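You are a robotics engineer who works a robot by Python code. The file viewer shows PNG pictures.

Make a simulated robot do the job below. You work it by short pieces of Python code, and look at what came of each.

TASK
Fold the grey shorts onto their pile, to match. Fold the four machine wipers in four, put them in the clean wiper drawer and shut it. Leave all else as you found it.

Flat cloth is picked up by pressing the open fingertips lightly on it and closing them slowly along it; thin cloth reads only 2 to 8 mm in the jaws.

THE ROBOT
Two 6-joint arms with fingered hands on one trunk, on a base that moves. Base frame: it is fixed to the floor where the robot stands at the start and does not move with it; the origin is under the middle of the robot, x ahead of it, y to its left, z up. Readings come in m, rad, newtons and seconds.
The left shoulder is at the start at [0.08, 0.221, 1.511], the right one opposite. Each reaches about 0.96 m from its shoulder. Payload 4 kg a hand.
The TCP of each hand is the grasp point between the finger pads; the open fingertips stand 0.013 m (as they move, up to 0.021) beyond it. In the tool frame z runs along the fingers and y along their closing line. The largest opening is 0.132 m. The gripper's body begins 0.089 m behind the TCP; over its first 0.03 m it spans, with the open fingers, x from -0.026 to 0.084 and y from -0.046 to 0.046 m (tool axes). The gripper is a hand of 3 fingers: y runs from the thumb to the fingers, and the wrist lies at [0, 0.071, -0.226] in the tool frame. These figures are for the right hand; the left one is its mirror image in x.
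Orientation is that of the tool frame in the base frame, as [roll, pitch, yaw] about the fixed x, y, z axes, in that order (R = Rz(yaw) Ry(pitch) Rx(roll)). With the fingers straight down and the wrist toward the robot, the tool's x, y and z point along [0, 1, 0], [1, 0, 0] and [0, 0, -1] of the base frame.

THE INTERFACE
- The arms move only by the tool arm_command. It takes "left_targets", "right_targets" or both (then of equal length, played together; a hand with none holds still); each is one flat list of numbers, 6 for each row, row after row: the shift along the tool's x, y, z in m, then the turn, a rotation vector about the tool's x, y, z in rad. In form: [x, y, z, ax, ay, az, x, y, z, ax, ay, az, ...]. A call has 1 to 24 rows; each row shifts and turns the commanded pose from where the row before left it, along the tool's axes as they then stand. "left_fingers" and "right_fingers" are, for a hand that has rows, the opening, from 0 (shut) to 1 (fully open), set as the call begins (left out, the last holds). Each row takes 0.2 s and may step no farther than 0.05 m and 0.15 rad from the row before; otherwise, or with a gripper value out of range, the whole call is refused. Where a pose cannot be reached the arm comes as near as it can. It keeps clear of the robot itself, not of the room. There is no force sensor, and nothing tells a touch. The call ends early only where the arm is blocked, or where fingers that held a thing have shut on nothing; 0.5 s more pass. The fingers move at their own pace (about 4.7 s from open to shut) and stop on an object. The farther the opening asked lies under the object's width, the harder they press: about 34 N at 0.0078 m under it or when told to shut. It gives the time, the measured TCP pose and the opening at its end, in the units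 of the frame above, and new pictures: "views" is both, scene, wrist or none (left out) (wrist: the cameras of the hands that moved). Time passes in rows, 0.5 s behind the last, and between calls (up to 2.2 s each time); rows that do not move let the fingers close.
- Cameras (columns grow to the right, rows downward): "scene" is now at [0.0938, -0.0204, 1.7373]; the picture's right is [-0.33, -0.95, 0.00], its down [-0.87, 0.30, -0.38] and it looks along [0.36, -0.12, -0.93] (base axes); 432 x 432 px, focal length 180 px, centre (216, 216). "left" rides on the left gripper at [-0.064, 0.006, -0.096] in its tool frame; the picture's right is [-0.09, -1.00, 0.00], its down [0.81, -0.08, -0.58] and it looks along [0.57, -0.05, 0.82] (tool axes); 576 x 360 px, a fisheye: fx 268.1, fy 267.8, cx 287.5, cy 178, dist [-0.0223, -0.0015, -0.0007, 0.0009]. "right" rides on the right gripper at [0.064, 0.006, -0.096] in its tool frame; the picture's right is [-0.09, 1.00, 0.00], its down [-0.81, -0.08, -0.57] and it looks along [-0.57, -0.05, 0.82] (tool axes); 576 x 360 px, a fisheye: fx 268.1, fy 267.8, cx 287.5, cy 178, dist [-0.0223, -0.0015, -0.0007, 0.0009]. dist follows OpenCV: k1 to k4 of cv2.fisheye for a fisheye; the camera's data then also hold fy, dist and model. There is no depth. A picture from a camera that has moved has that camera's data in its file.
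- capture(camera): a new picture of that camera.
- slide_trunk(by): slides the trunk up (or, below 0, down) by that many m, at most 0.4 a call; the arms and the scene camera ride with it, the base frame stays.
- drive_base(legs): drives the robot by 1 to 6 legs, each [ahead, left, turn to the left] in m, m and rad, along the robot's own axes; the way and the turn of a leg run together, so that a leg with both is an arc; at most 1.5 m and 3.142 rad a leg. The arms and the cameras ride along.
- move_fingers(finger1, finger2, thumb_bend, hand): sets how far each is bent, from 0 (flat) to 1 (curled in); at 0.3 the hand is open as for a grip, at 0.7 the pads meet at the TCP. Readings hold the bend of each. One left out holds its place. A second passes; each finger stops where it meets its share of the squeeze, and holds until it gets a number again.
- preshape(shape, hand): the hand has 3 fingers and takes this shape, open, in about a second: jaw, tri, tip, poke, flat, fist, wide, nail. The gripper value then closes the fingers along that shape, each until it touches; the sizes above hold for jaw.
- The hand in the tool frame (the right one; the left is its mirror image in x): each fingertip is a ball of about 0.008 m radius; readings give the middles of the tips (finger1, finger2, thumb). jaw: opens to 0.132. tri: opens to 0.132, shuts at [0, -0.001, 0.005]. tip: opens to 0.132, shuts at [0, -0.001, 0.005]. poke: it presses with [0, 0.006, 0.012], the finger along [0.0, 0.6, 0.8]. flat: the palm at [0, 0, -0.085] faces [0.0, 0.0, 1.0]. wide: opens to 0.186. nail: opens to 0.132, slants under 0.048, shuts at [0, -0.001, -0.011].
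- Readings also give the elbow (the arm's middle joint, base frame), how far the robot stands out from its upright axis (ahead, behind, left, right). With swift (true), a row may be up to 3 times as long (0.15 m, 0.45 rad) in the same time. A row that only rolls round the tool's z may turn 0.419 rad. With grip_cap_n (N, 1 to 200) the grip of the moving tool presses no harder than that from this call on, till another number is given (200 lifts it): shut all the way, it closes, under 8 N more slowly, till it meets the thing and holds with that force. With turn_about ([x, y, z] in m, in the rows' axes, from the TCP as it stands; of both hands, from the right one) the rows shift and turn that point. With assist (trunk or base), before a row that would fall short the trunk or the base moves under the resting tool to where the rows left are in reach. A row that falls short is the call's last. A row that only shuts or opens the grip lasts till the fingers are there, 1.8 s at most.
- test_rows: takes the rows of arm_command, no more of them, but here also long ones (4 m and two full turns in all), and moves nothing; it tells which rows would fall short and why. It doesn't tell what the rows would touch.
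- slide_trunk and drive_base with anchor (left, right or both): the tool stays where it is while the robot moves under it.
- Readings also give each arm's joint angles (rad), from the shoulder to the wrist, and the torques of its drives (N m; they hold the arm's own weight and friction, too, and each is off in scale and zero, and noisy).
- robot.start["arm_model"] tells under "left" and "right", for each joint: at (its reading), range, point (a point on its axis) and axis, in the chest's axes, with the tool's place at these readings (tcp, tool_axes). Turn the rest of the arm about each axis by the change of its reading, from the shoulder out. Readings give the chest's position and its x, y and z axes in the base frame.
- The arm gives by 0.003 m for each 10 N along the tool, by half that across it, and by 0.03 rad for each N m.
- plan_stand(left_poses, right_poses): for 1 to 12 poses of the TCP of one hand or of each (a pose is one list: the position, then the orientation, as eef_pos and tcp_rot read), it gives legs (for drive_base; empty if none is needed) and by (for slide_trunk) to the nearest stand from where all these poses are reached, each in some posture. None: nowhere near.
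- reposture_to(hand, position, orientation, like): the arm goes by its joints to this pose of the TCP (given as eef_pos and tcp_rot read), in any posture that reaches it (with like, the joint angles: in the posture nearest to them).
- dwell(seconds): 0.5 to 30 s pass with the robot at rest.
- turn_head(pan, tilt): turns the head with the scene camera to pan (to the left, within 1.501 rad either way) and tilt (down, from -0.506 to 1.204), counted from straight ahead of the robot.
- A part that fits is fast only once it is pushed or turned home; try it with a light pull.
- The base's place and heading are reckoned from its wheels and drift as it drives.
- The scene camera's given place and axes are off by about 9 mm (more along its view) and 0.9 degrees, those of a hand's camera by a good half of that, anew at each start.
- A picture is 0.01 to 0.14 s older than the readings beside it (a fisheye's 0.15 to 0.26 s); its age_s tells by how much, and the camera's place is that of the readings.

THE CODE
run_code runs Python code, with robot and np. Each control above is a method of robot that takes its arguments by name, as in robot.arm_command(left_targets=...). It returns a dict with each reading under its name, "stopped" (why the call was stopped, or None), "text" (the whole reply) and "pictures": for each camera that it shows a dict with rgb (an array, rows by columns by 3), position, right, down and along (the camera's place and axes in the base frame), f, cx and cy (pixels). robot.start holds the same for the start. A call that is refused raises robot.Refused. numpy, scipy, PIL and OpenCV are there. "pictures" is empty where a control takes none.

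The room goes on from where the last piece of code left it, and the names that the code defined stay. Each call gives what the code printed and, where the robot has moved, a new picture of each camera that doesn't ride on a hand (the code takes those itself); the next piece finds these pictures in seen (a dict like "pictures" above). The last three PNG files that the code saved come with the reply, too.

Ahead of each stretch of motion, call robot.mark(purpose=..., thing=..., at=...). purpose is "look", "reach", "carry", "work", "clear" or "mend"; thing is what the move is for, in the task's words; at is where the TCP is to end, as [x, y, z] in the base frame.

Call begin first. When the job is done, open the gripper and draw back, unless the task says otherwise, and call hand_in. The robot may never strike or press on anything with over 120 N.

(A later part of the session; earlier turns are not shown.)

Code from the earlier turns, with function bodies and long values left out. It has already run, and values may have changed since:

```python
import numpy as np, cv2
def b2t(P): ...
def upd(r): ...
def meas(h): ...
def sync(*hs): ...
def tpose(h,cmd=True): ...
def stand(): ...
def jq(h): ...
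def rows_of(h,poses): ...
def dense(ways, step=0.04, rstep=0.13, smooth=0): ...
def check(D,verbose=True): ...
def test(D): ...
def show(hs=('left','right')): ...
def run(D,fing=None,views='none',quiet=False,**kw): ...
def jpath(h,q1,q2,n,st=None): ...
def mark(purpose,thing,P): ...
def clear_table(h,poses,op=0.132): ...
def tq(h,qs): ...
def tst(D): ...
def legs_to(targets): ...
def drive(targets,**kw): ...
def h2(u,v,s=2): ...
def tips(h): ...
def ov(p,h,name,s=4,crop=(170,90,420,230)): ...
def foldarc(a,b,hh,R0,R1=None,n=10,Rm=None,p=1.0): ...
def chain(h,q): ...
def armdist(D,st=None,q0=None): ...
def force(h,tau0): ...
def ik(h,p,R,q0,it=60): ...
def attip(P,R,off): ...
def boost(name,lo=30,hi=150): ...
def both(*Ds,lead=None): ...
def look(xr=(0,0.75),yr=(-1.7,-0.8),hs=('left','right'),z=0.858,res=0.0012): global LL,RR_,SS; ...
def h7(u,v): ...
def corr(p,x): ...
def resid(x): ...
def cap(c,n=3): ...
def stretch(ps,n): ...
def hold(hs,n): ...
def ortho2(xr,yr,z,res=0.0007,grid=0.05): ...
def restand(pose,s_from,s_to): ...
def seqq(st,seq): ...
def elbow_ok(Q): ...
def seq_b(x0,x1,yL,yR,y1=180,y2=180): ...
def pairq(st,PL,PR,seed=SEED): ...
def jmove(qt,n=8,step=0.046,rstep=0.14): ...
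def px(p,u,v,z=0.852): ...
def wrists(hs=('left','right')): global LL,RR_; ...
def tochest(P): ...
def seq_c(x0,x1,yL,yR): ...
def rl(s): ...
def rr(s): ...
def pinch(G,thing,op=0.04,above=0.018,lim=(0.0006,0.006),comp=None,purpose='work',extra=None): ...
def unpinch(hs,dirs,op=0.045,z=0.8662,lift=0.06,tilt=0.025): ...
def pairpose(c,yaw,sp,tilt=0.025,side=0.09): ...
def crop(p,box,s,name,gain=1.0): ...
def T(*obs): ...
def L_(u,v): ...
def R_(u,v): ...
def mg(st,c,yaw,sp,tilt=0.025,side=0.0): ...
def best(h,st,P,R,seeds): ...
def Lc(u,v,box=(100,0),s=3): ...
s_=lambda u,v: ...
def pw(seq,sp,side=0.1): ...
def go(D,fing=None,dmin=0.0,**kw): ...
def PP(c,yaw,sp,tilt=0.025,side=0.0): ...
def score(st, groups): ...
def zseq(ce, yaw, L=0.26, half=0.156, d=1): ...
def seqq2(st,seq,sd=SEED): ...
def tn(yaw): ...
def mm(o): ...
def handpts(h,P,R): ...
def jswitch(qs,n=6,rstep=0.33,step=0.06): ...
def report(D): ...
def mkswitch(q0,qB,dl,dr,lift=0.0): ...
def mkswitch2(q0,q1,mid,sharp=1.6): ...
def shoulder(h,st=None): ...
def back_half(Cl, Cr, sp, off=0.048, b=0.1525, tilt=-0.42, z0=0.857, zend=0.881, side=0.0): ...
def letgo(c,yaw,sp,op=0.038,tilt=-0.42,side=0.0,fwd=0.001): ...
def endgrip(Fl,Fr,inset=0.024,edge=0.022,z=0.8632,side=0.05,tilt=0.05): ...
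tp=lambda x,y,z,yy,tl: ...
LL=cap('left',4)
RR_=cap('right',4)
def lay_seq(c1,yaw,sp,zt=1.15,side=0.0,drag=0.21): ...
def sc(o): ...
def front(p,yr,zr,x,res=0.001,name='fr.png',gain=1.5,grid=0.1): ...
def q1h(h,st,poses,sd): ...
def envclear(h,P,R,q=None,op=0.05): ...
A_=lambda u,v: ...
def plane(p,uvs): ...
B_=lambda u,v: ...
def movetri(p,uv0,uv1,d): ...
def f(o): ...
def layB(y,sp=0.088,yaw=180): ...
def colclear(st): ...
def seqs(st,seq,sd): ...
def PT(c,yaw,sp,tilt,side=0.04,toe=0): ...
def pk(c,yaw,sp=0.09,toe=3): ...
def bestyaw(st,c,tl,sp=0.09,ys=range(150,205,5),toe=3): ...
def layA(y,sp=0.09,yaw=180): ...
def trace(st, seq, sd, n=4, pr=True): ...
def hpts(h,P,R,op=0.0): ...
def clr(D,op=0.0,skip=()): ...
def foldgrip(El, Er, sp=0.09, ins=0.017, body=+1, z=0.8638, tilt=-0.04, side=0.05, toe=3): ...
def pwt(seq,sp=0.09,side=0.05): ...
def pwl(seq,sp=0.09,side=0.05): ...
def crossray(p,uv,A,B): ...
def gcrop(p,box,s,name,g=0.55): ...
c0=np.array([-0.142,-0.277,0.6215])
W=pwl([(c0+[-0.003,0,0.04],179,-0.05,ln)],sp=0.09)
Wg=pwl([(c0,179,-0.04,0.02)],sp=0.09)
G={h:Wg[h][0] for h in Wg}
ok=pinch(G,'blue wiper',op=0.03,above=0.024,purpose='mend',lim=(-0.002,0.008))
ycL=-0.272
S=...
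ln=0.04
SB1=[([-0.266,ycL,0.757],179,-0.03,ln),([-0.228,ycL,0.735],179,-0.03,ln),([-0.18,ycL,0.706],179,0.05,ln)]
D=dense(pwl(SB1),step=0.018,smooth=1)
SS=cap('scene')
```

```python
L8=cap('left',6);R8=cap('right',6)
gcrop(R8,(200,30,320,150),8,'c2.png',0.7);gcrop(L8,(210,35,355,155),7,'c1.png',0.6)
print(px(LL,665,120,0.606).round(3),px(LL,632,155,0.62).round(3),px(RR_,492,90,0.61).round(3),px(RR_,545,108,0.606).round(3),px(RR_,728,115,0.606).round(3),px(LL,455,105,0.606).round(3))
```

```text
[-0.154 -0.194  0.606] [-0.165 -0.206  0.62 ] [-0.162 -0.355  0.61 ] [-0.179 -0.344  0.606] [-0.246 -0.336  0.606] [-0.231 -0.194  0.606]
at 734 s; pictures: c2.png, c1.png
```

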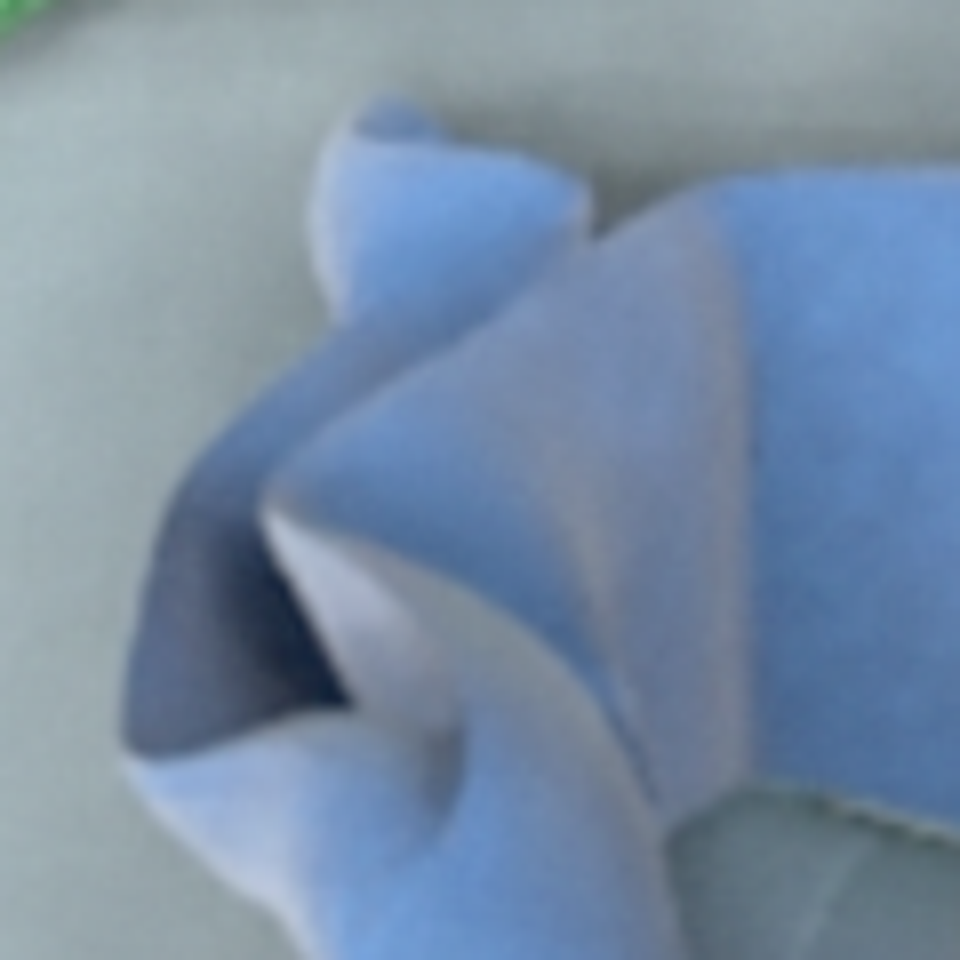

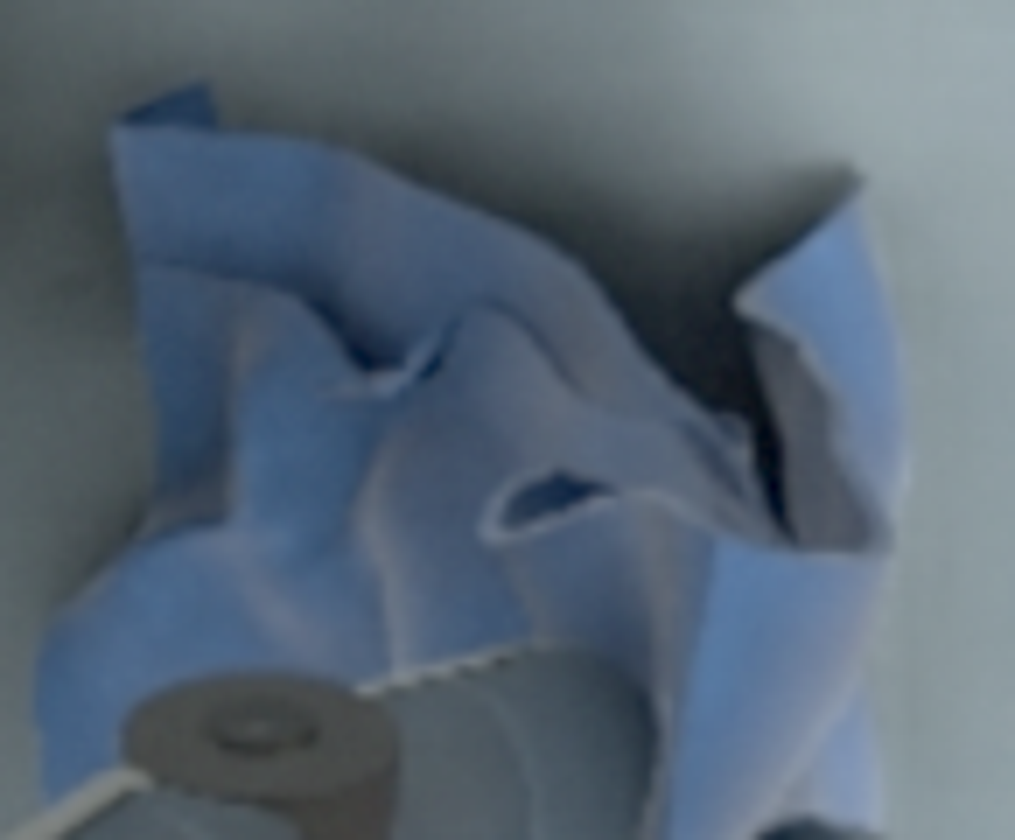

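```python
S=[([-0.185,ycL,0.75],179,0.0,0.03),([-0.2,ycL,0.80],179,-0.1,0.0)]
D=dense(pwl(S),step=0.03,smooth=1)
mark('mend','blue wiper',[-0.045,-0.448,0.65])
r=go(D,dmin=0.08)
if not r.get('bad'): r=drive([(-0.587,-0.447,-0.012)]);print(tpose('left')[0],tpose('right')[0])
wrists();ortho2((-0.3,0.04),(-0.6,-0.3),0.615,res=0.0006)
```

```text
left 4 rows, min margin 0.397 at 3, max dq 0.09 end q [-0.64 -0.28  0.    2.17 -0.44 -1.21 -2.48]
right 4 rows, min margin 0.405 at 3, max dq 0.08 end q [-0.66 -0.27  0.    2.16 -0.45 -1.23 -2.45]
every row is in reach armdist 0.090
left at [-0.1995 -0.2278  0.8   ] err mm [-0.3 -0.7  0. ] rot err 0.006 open 0.0037 bend [0.72, 0.72, 0.65]
right at [-0.2014 -0.3177  0.7999] err mm [-0.6 -0.7 -0.1] rot err 0.003 open 0.0 bend [0.71, 0.7, 0.69]
stopped None stand [-0.587 -0.449 -0.015  1.317]
[-0.1988 -0.409   0.8004] [-0.2009 -0.499   0.8001]
at 738 s; pictures: scene, l.png, r.png, o2.png
```

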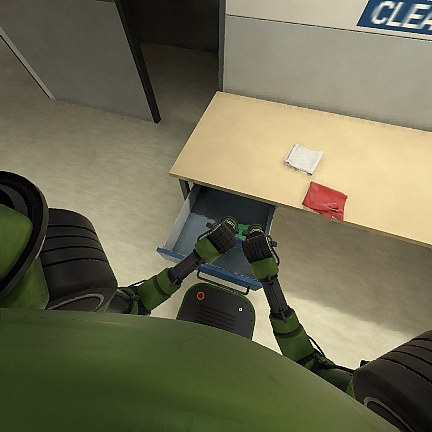

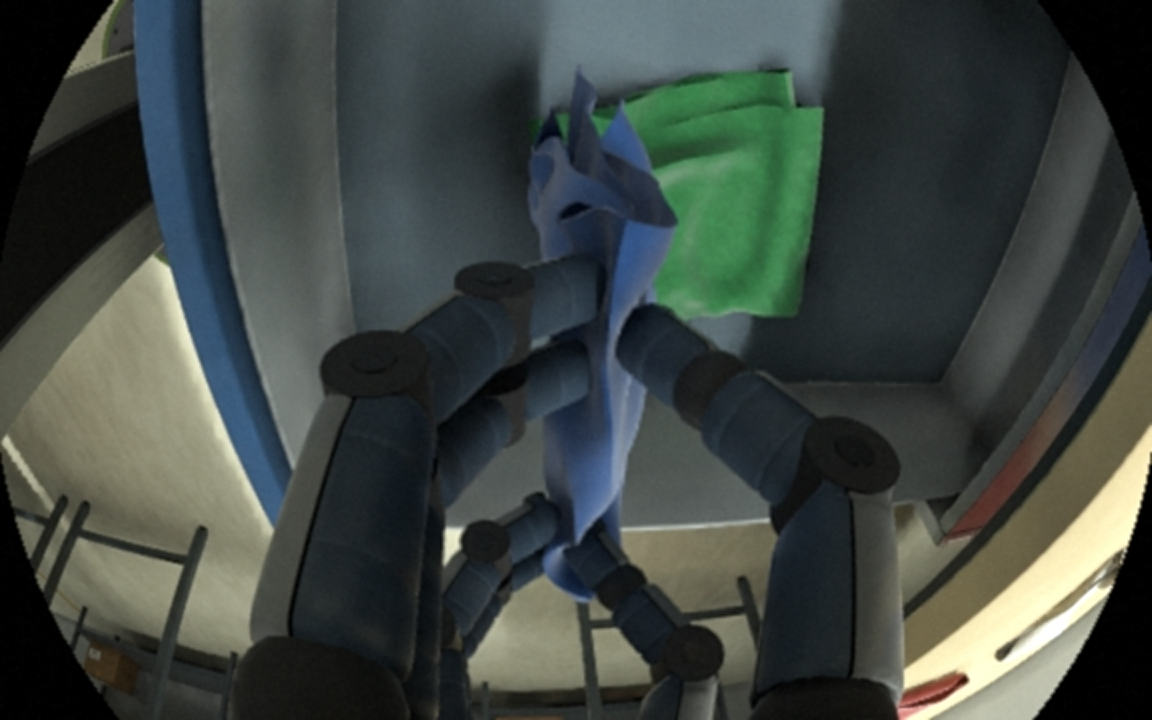

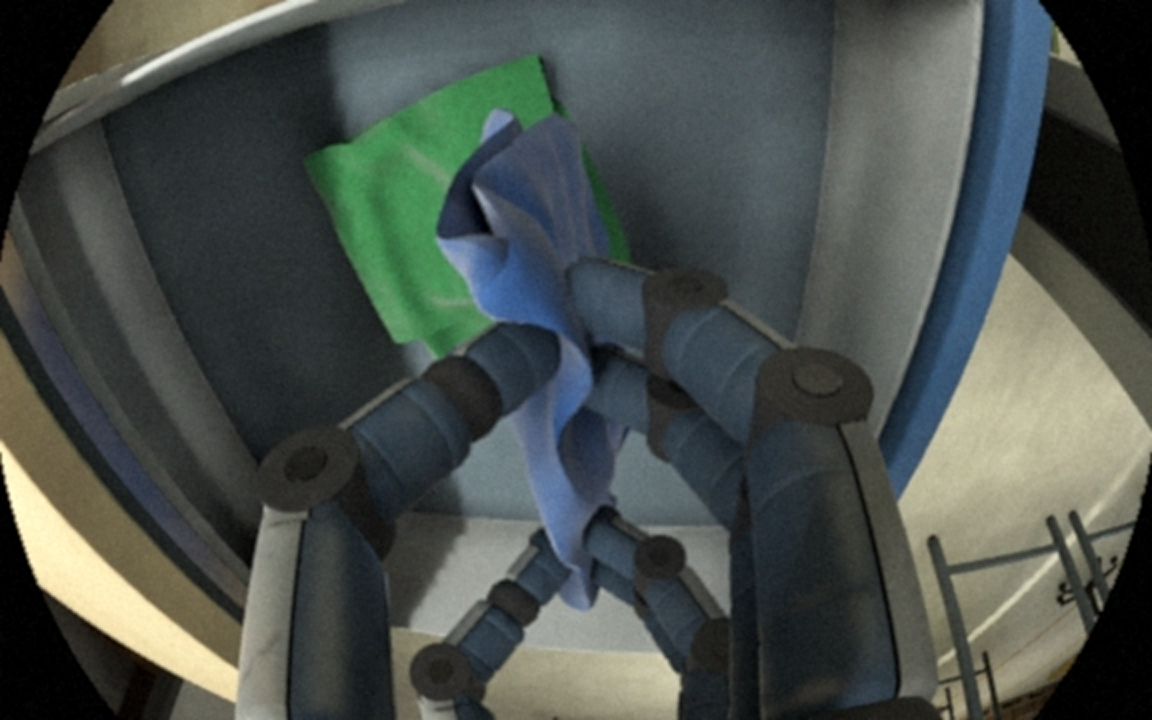

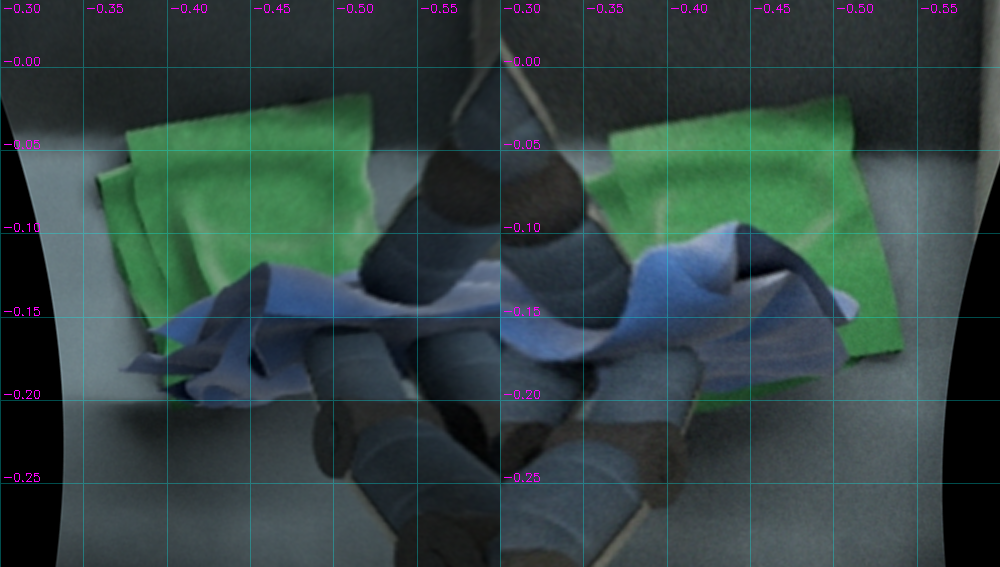

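```python
ln=-0.08
SB1=[([-0.195,-0.464,0.775],182,-0.25,-0.04),([-0.18,-0.465,0.745],183,-0.3,-0.06),([-0.132,-0.46,0.729],183,-0.28,ln),([-0.098,-0.456,0.71],183,-0.2,ln)]
SB2=[([-0.075,-0.453,0.692],183,-0.12,ln),([-0.055,-0.45,0.672],183,0.0,ln),([-0.04,-0.448,0.65],183,0.1,ln)]
D=dense(pwl(SB1),step=0.017,smooth=1);print(clr(D),clr(pwl(SB2)))
r=go(D,dmin=0.08)
wrists();SS=cap('scene');crop(SS,(160,190,290,300),7,'s.png',1.8)
```

```text
{'table': 0.088, 'cab': 0.12, 'front': 0.06, 'bar': 0.13, 'lw': 0.195, 'rw': 0.052} {'table': 0.028, 'cab': 0.052, 'front': 0.143, 'bar': 0.205, 'lw': 0.171, 'rw': 0.012}
left 9 rows, min margin 0.437 at 0, max dq 0.16 end q [-0.49 -0.14  0.    1.74 -0.47 -0.81 -2.36]
right 9 rows, min margin 0.431 at 0, max dq 0.14 end q [-0.53 -0.1   0.    1.71 -0.52 -0.85 -2.5 ]
every row is in reach armdist 0.090
left at [-0.101  -0.4104  0.7097] err mm [-0.6  0.6 -0.3] rot err 0.002 open 0.0037 bend [0.72, 0.72, 0.65]
right at [-0.0956 -0.5006  0.7106] err mm [0.1 0.4 0.6] rot err 0.003 open 0.0 bend [0.71, 0.7, 0.69]
at 740 s; pictures: scene, l.png, r.png, s.png
```

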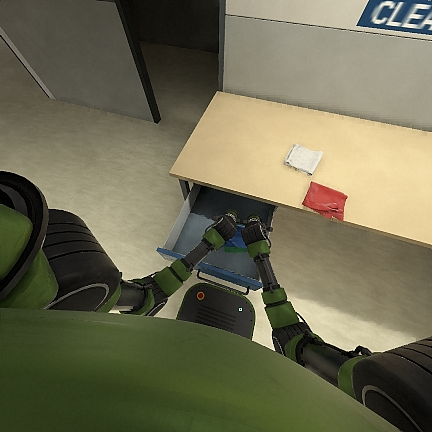

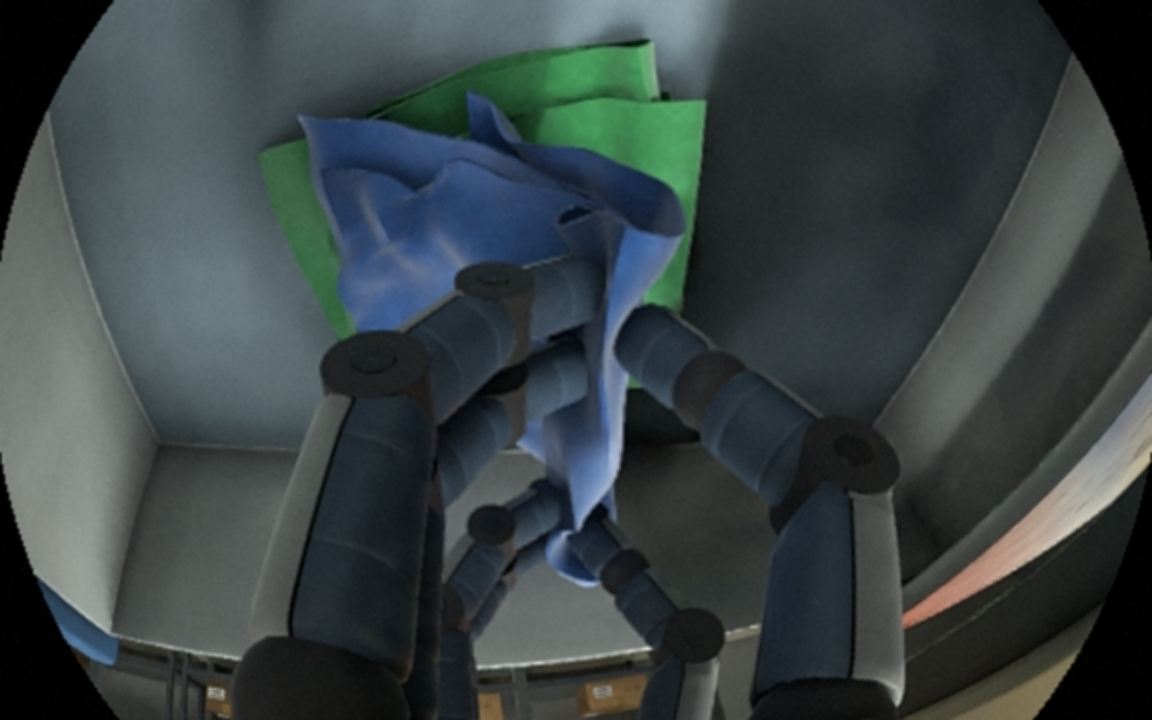

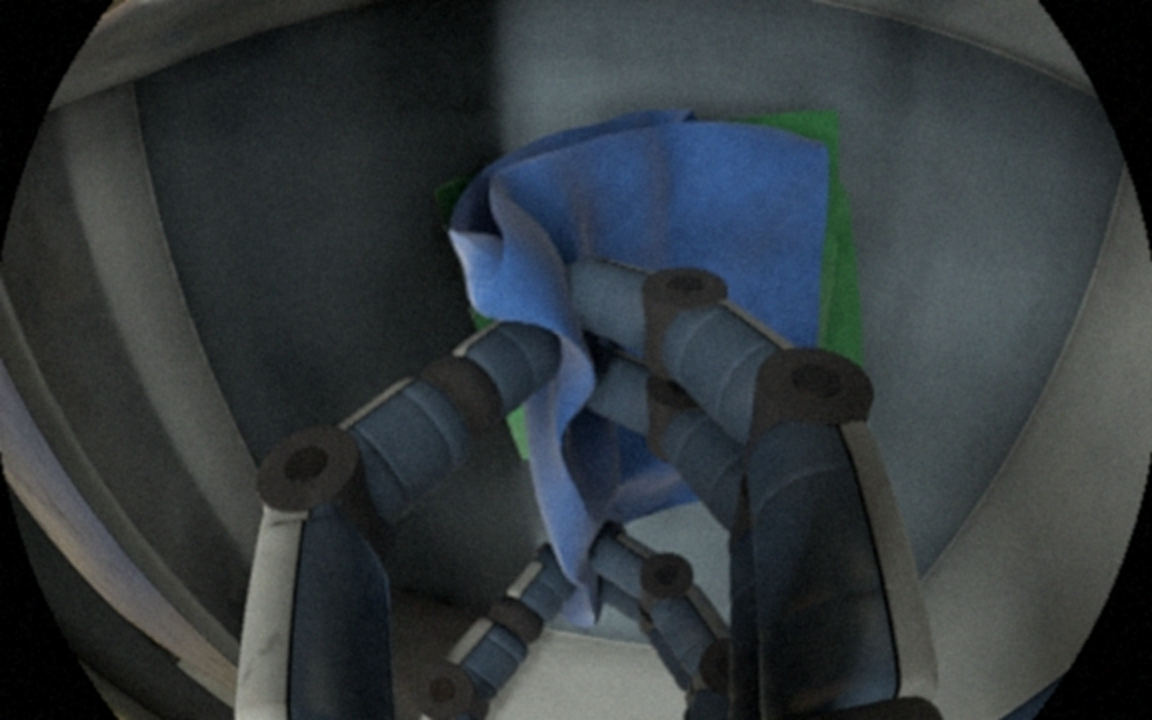

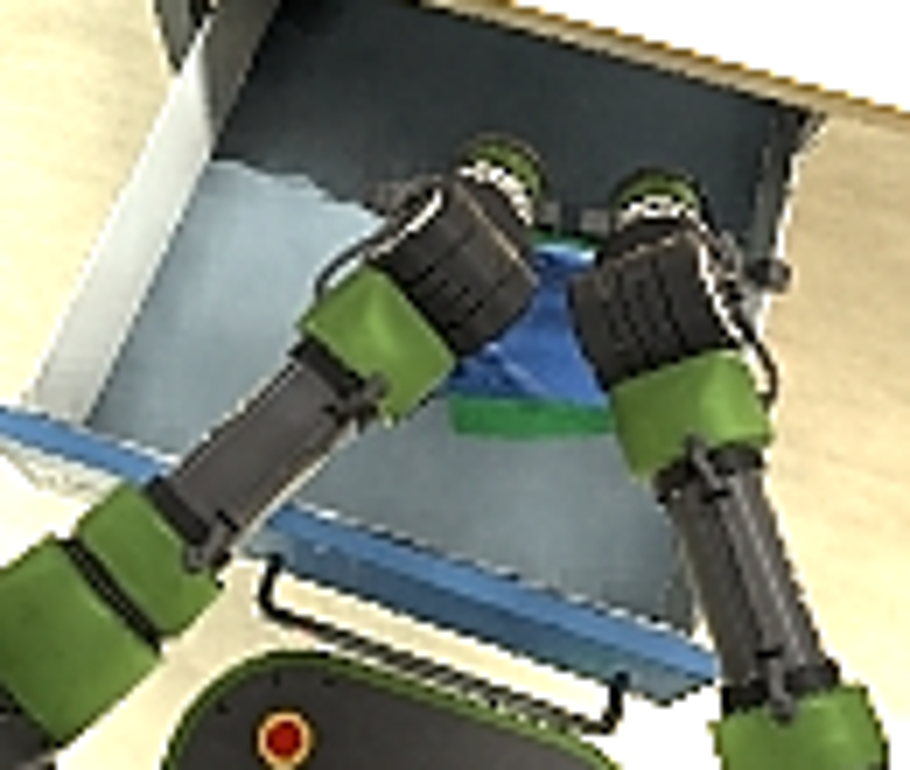

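```python
SB2=[([-0.072,-0.453,0.692],183,-0.12,ln),([-0.048,-0.45,0.672],183,-0.02,ln),([-0.03,-0.448,0.65],183,0.06,ln)]
D=dense(pwl(SB2),step=0.015,smooth=1);print(clr(D))
r=go(D,dmin=0.08)
wrists()
```

```text
{'table': 0.024, 'cab': 0.046, 'front': 0.135, 'bar': 0.194, 'lw': 0.172, 'rw': 0.012}
left 7 rows, min margin 0.391 at 6, max dq 0.09 end q [-0.33  0.17  0.    1.28 -0.19 -0.83 -2.61]
right 7 rows, min margin 0.332 at 6, max dq 0.10 end q [-0.42  0.25  0.    1.19 -0.3  -0.86 -2.67]
every row is in reach armdist 0.090
left at [-0.0326 -0.4022  0.65  ] err mm [-0.3  0.9  0. ] rot err 0.005 open 0.0037 bend [0.72, 0.71, 0.65]
right at [-0.0271 -0.492   0.6502] err mm [0.6 0.9 0.2] rot err 0.005 open 0.0 bend [0.71, 0.7, 0.69]
at 743 s; pictures: scene, l.png, r.png
```

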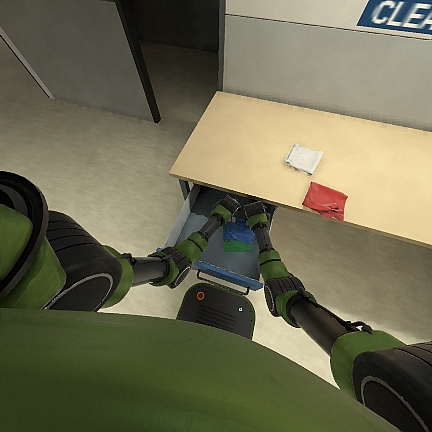

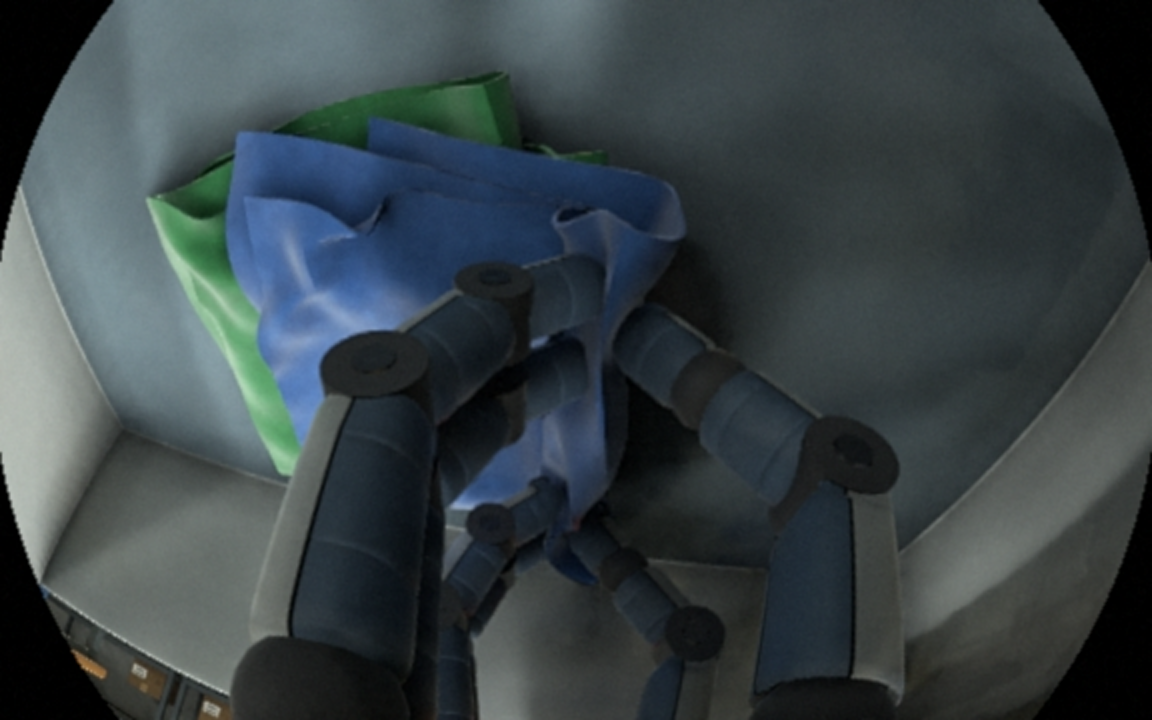

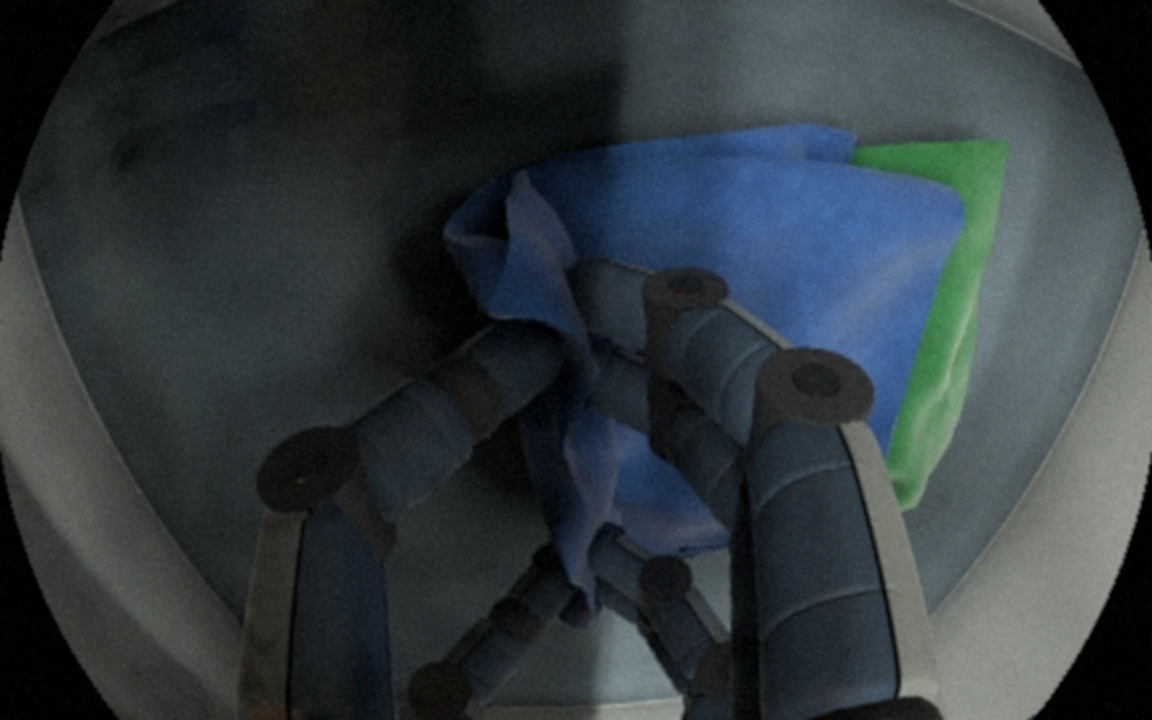

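```python
c=np.array([-0.03,-0.448,0.65])
S3=[(c+[0.003*i,0,-0.0008*i],183,0.06-0.035*i,ln) for i in range(1,8)]+[(c+[x,0.0,z],183,tl,ln) for x,z,tl in [(0.032,-0.008,-0.24),(0.044,-0.009,-0.3),(0.055,-0.008,-0.36),(0.06,0.002,-0.42),(0.055,0.02,-0.48),(0.03,0.045,-0.48),(-0.005,0.07,-0.42),(-0.045,0.095,-0.34),(-0.08,0.12,-0.25)]]
D=pwl(S3);print(clr(D,op=0.04))
mark('clear','blue wiper',S3[-1][0])
if min(clr(D,op=0.04).values())>0.005: r=go(D,dmin=0.08,fing={'left':0.038,'right':0.038})
wrists();ortho2((-0.25,0.08),(-0.58,-0.3),0.625,res=0.0006)
```

```text
{'table': 0.019, 'cab': 0.0, 'front': 0.115, 'bar': 0.182, 'lw': 0.172, 'rw': 0.004}
at 744 s; pictures: l.png, r.png, o2.png
```

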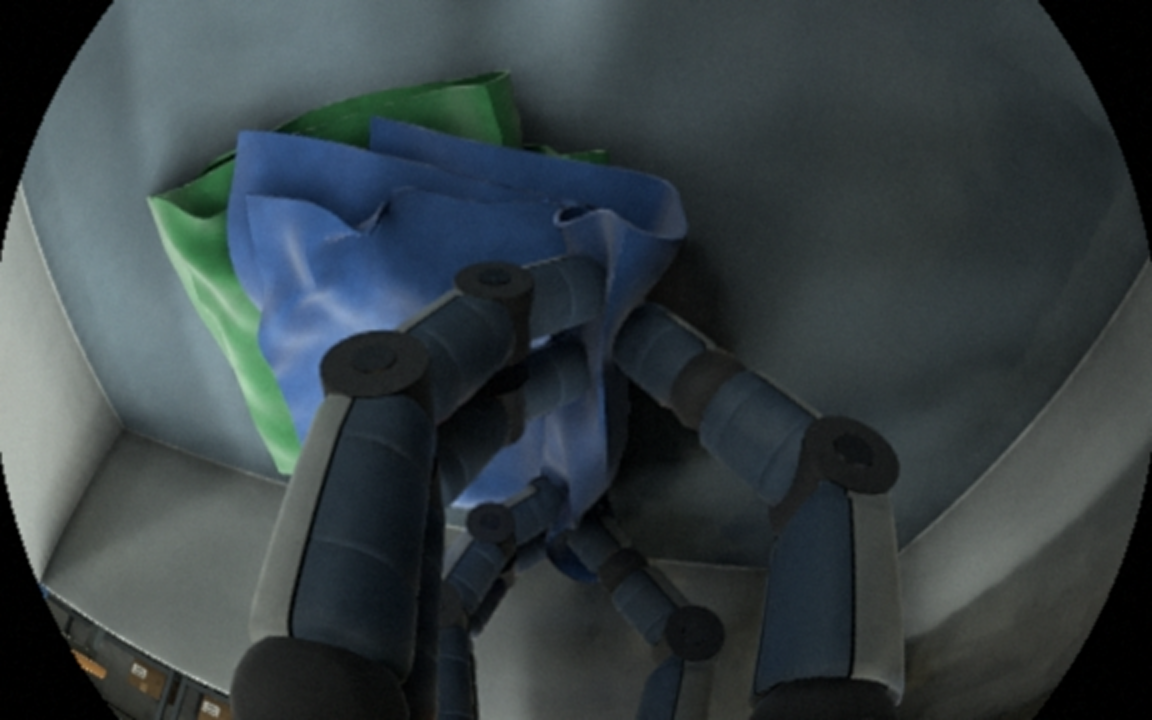

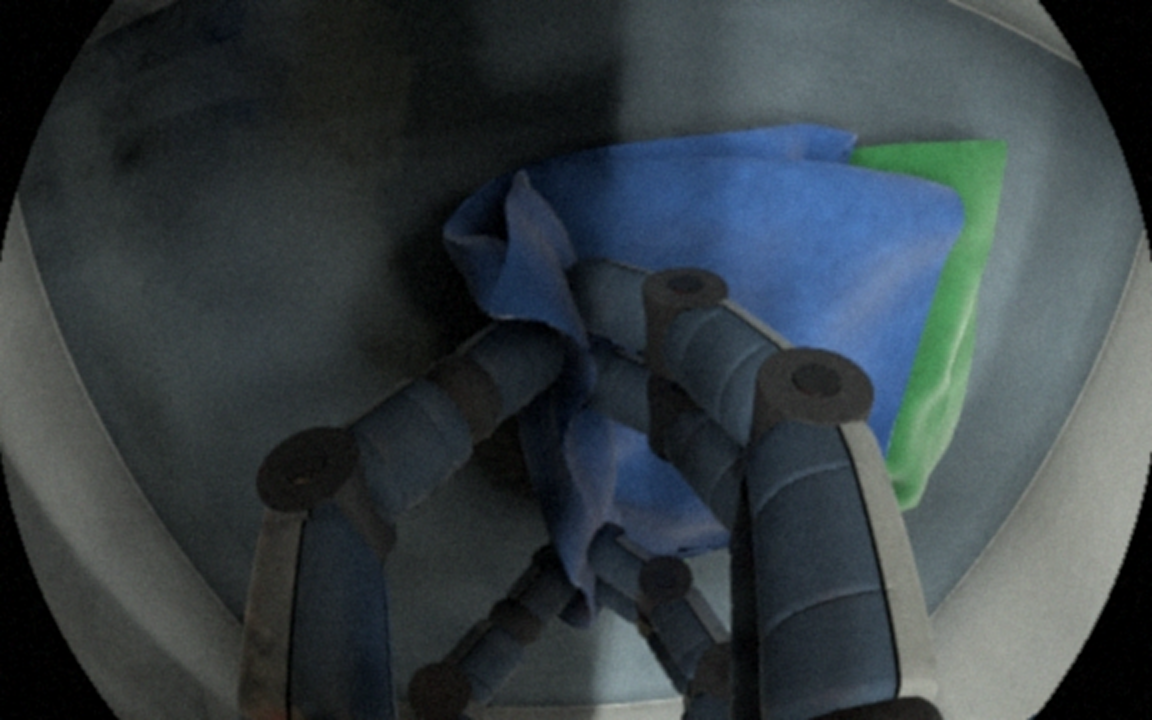

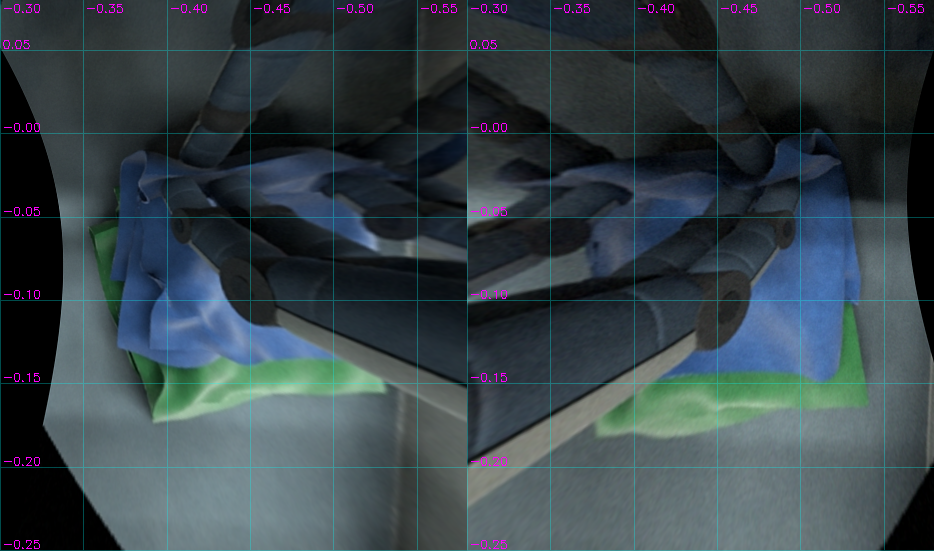

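```python
ln=-0.08
S=[([-0.055,-0.45,0.68],183,-0.05,ln),([-0.10,-0.453,0.72],183,-0.2,ln),([-0.145,-0.456,0.748],183,-0.27,ln),([-0.175,-0.457,0.75],183,-0.27,ln)]
D=dense(pwl(S),step=0.018,smooth=1);print(clr(D))
mark('mend','blue wiper',[-0.04,-0.446,0.65])
r=go(D,dmin=0.08)
wrists()
```

```text
{'table': 0.026, 'cab': 0.062, 'front': 0.067, 'bar': 0.136, 'lw': 0.175, 'rw': 0.02}
left 11 rows, min margin 0.419 at 0, max dq 0.10 end q [-0.67 -0.34  0.    2.01 -0.65 -0.91 -2.17]
right 11 rows, min margin 0.350 at 0, max dq 0.11 end q [-0.69 -0.3   0.    1.98 -0.67 -0.94 -2.33]
every row is in reach armdist 0.090
left at [-0.1776 -0.4115  0.7497] err mm [-0.2  0.5 -0.3] rot err 0.003 open 0.0037 bend [0.72, 0.71, 0.65]
right at [-0.173  -0.5012  0.75  ] err mm [-0.4  0.7  0. ] rot err 0.006 open 0.0 bend [0.71, 0.7, 0.69]
at 748 s; pictures: scene, l.png, r.png
```

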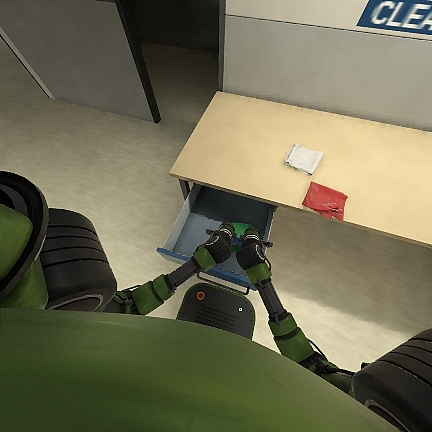

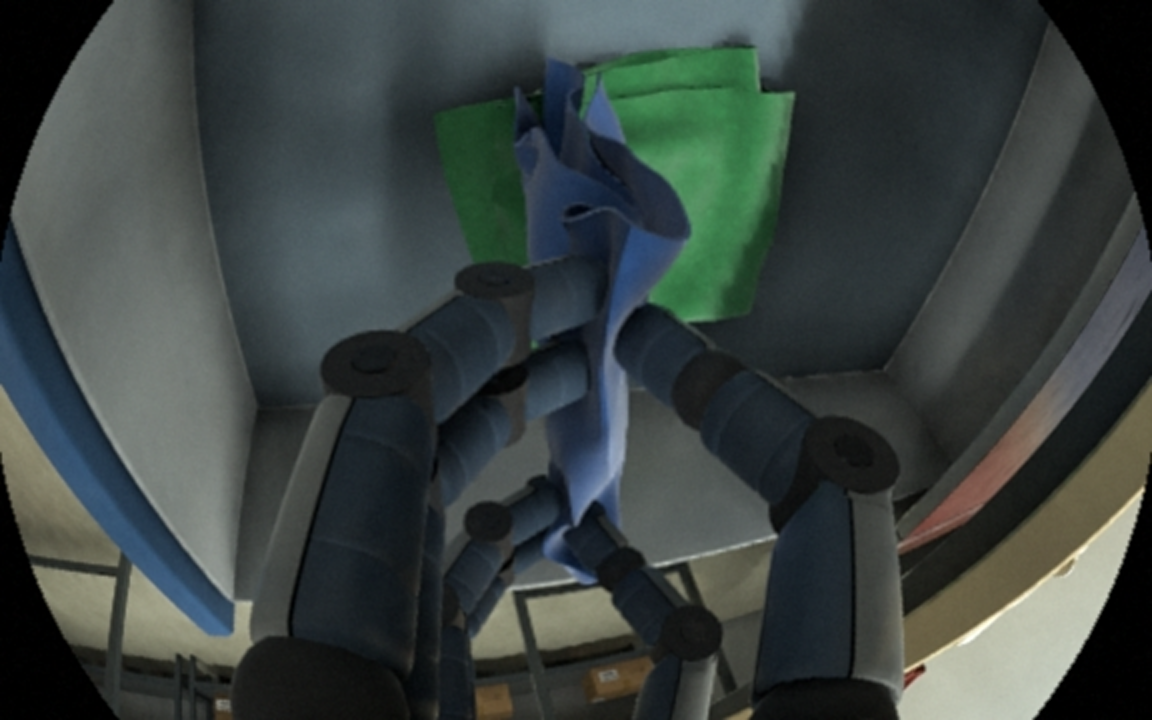

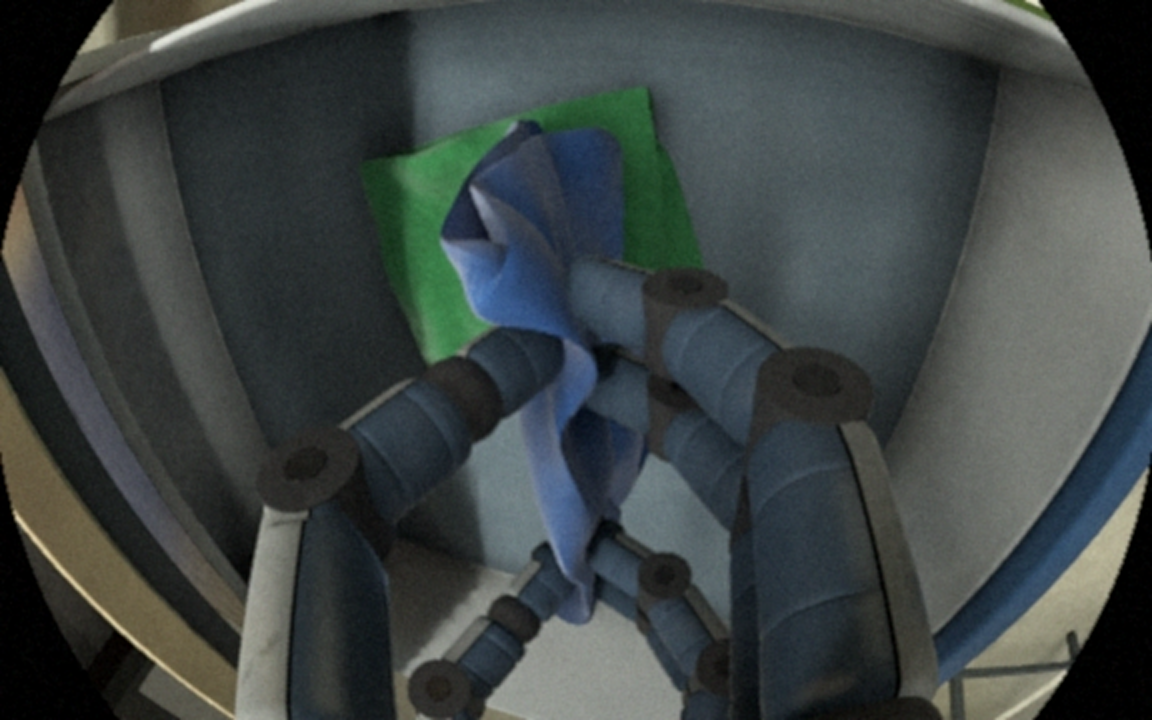

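```python
import inspect
wrists()
print(stand())
```

```text
(np.float64(-0.5873477923753436), np.float64(-0.44851557474831366), -0.014999999999999958, 1.317)
at 748 s; pictures: l.png, r.png
```

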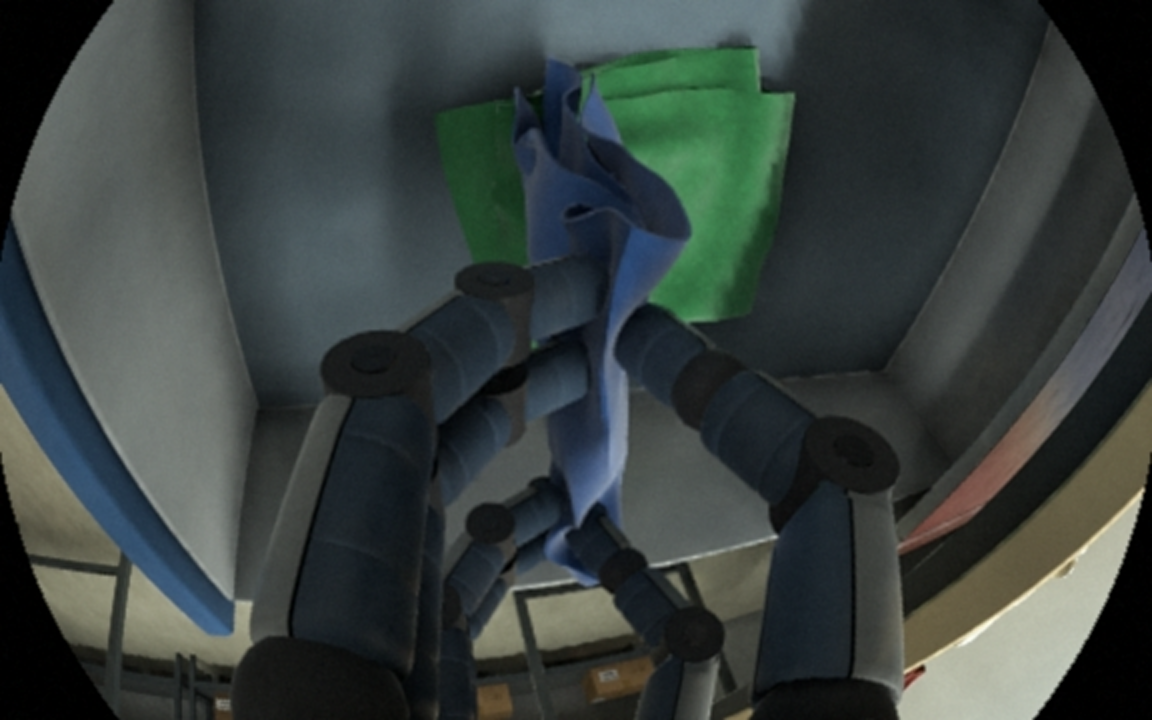

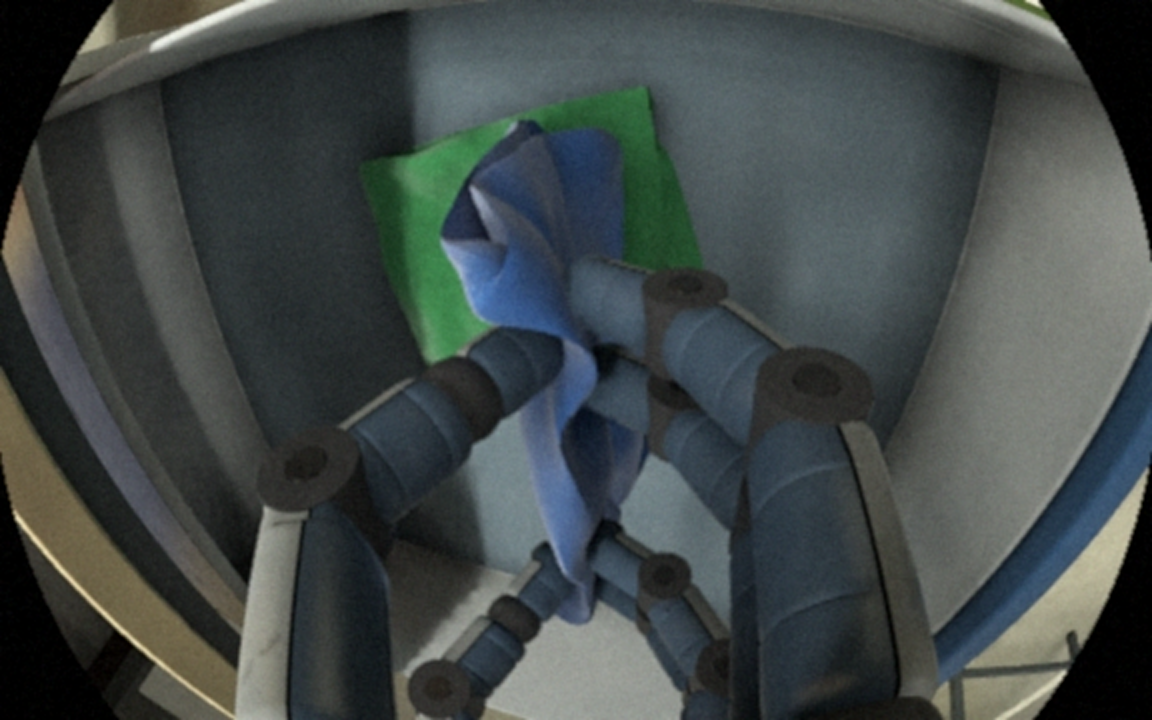

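```python
S=[((-0.172,-0.457,0.728),183,-0.27,-0.08),((-0.15,-0.457,0.724),183,-0.27,-0.08)]
D=dense(pwl(S),step=0.012,smooth=1)
print(clr(D))
mark('carry','blue machine wiper',(-0.04,-0.446,0.65))
r=go(D)
wrists()
```

```text
{'table': 0.132, 'cab': 0.176, 'front': 0.065, 'bar': 0.124, 'lw': 0.2, 'rw': 0.054}
left 4 rows, min margin 0.592 at 0, max dq 0.04 end q [-0.61 -0.29  0.    1.89 -0.64 -0.82 -2.18]
right 4 rows, min margin 0.617 at 0, max dq 0.04 end q [-0.64 -0.25  0.    1.86 -0.66 -0.86 -2.34]
every row is in reach armdist 0.090
left at [-0.152  -0.4113  0.7239] err mm [ 0.4  0.7 -0.1] rot err 0.004 open 0.0037 bend [0.72, 0.71, 0.65]
right at [-0.1475 -0.5012  0.724 ] err mm [0.1 0.7 0. ] rot err 0.006 open 0.0 bend [0.71, 0.7, 0.69]
at 750 s; pictures: scene, l.png, r.png
```

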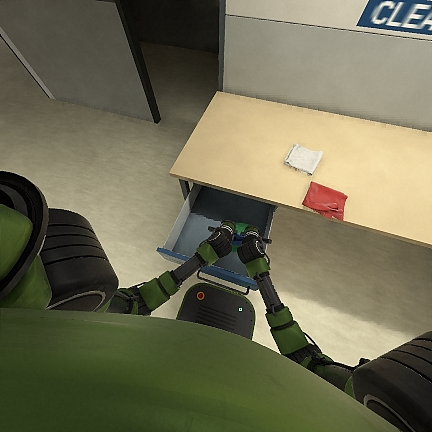

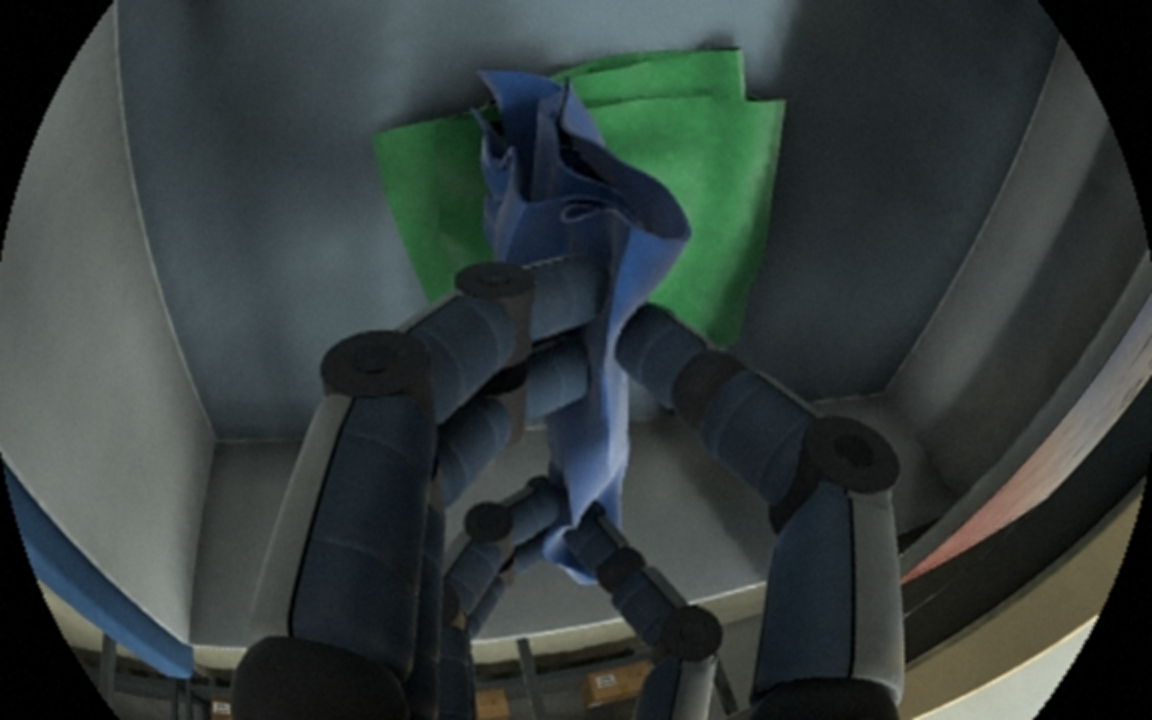

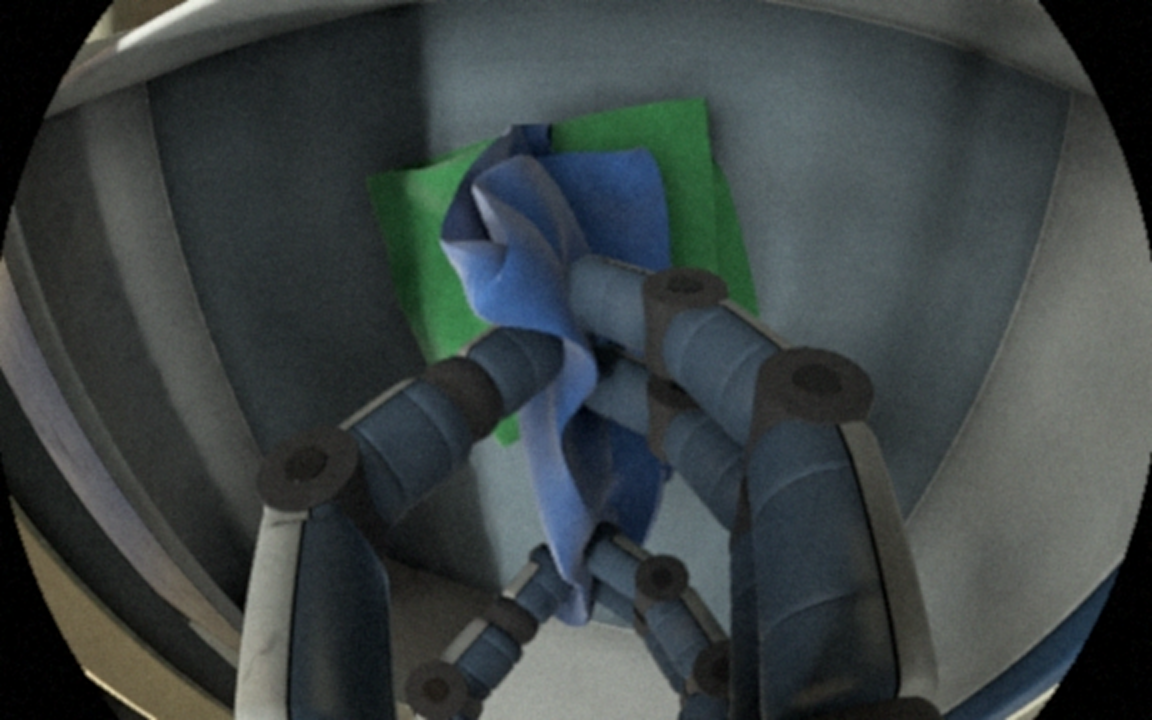

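```python
S=[((-0.125,-0.456,0.718),183,-0.25,-0.08),((-0.098,-0.455,0.705),183,-0.2,-0.08)]
D=dense(pwl(S),step=0.014,smooth=1)
print(clr(D))
r=go(D)
wrists()
```

```text
{'table': 0.091, 'cab': 0.12, 'front': 0.101, 'bar': 0.151, 'lw': 0.193, 'rw': 0.052}
left 4 rows, min margin 0.644 at 3, max dq 0.05 end q [-0.49 -0.14  0.    1.73 -0.48 -0.79 -2.36]
right 4 rows, min margin 0.520 at 3, max dq 0.05 end q [-0.53 -0.09  0.    1.69 -0.53 -0.84 -2.48]
every row is in reach armdist 0.090
left at [-0.1007 -0.4086  0.7043] err mm [-0.4  1.4 -0.7] rot err 0.007 open 0.0037 bend [0.72, 0.71, 0.65]
right at [-0.0959 -0.4989  0.7052] err mm [-0.2  1.1  0.2] rot err 0.004 open 0.0 bend [0.71, 0.7, 0.69]
at 751 s; pictures: scene, l.png, r.png
```

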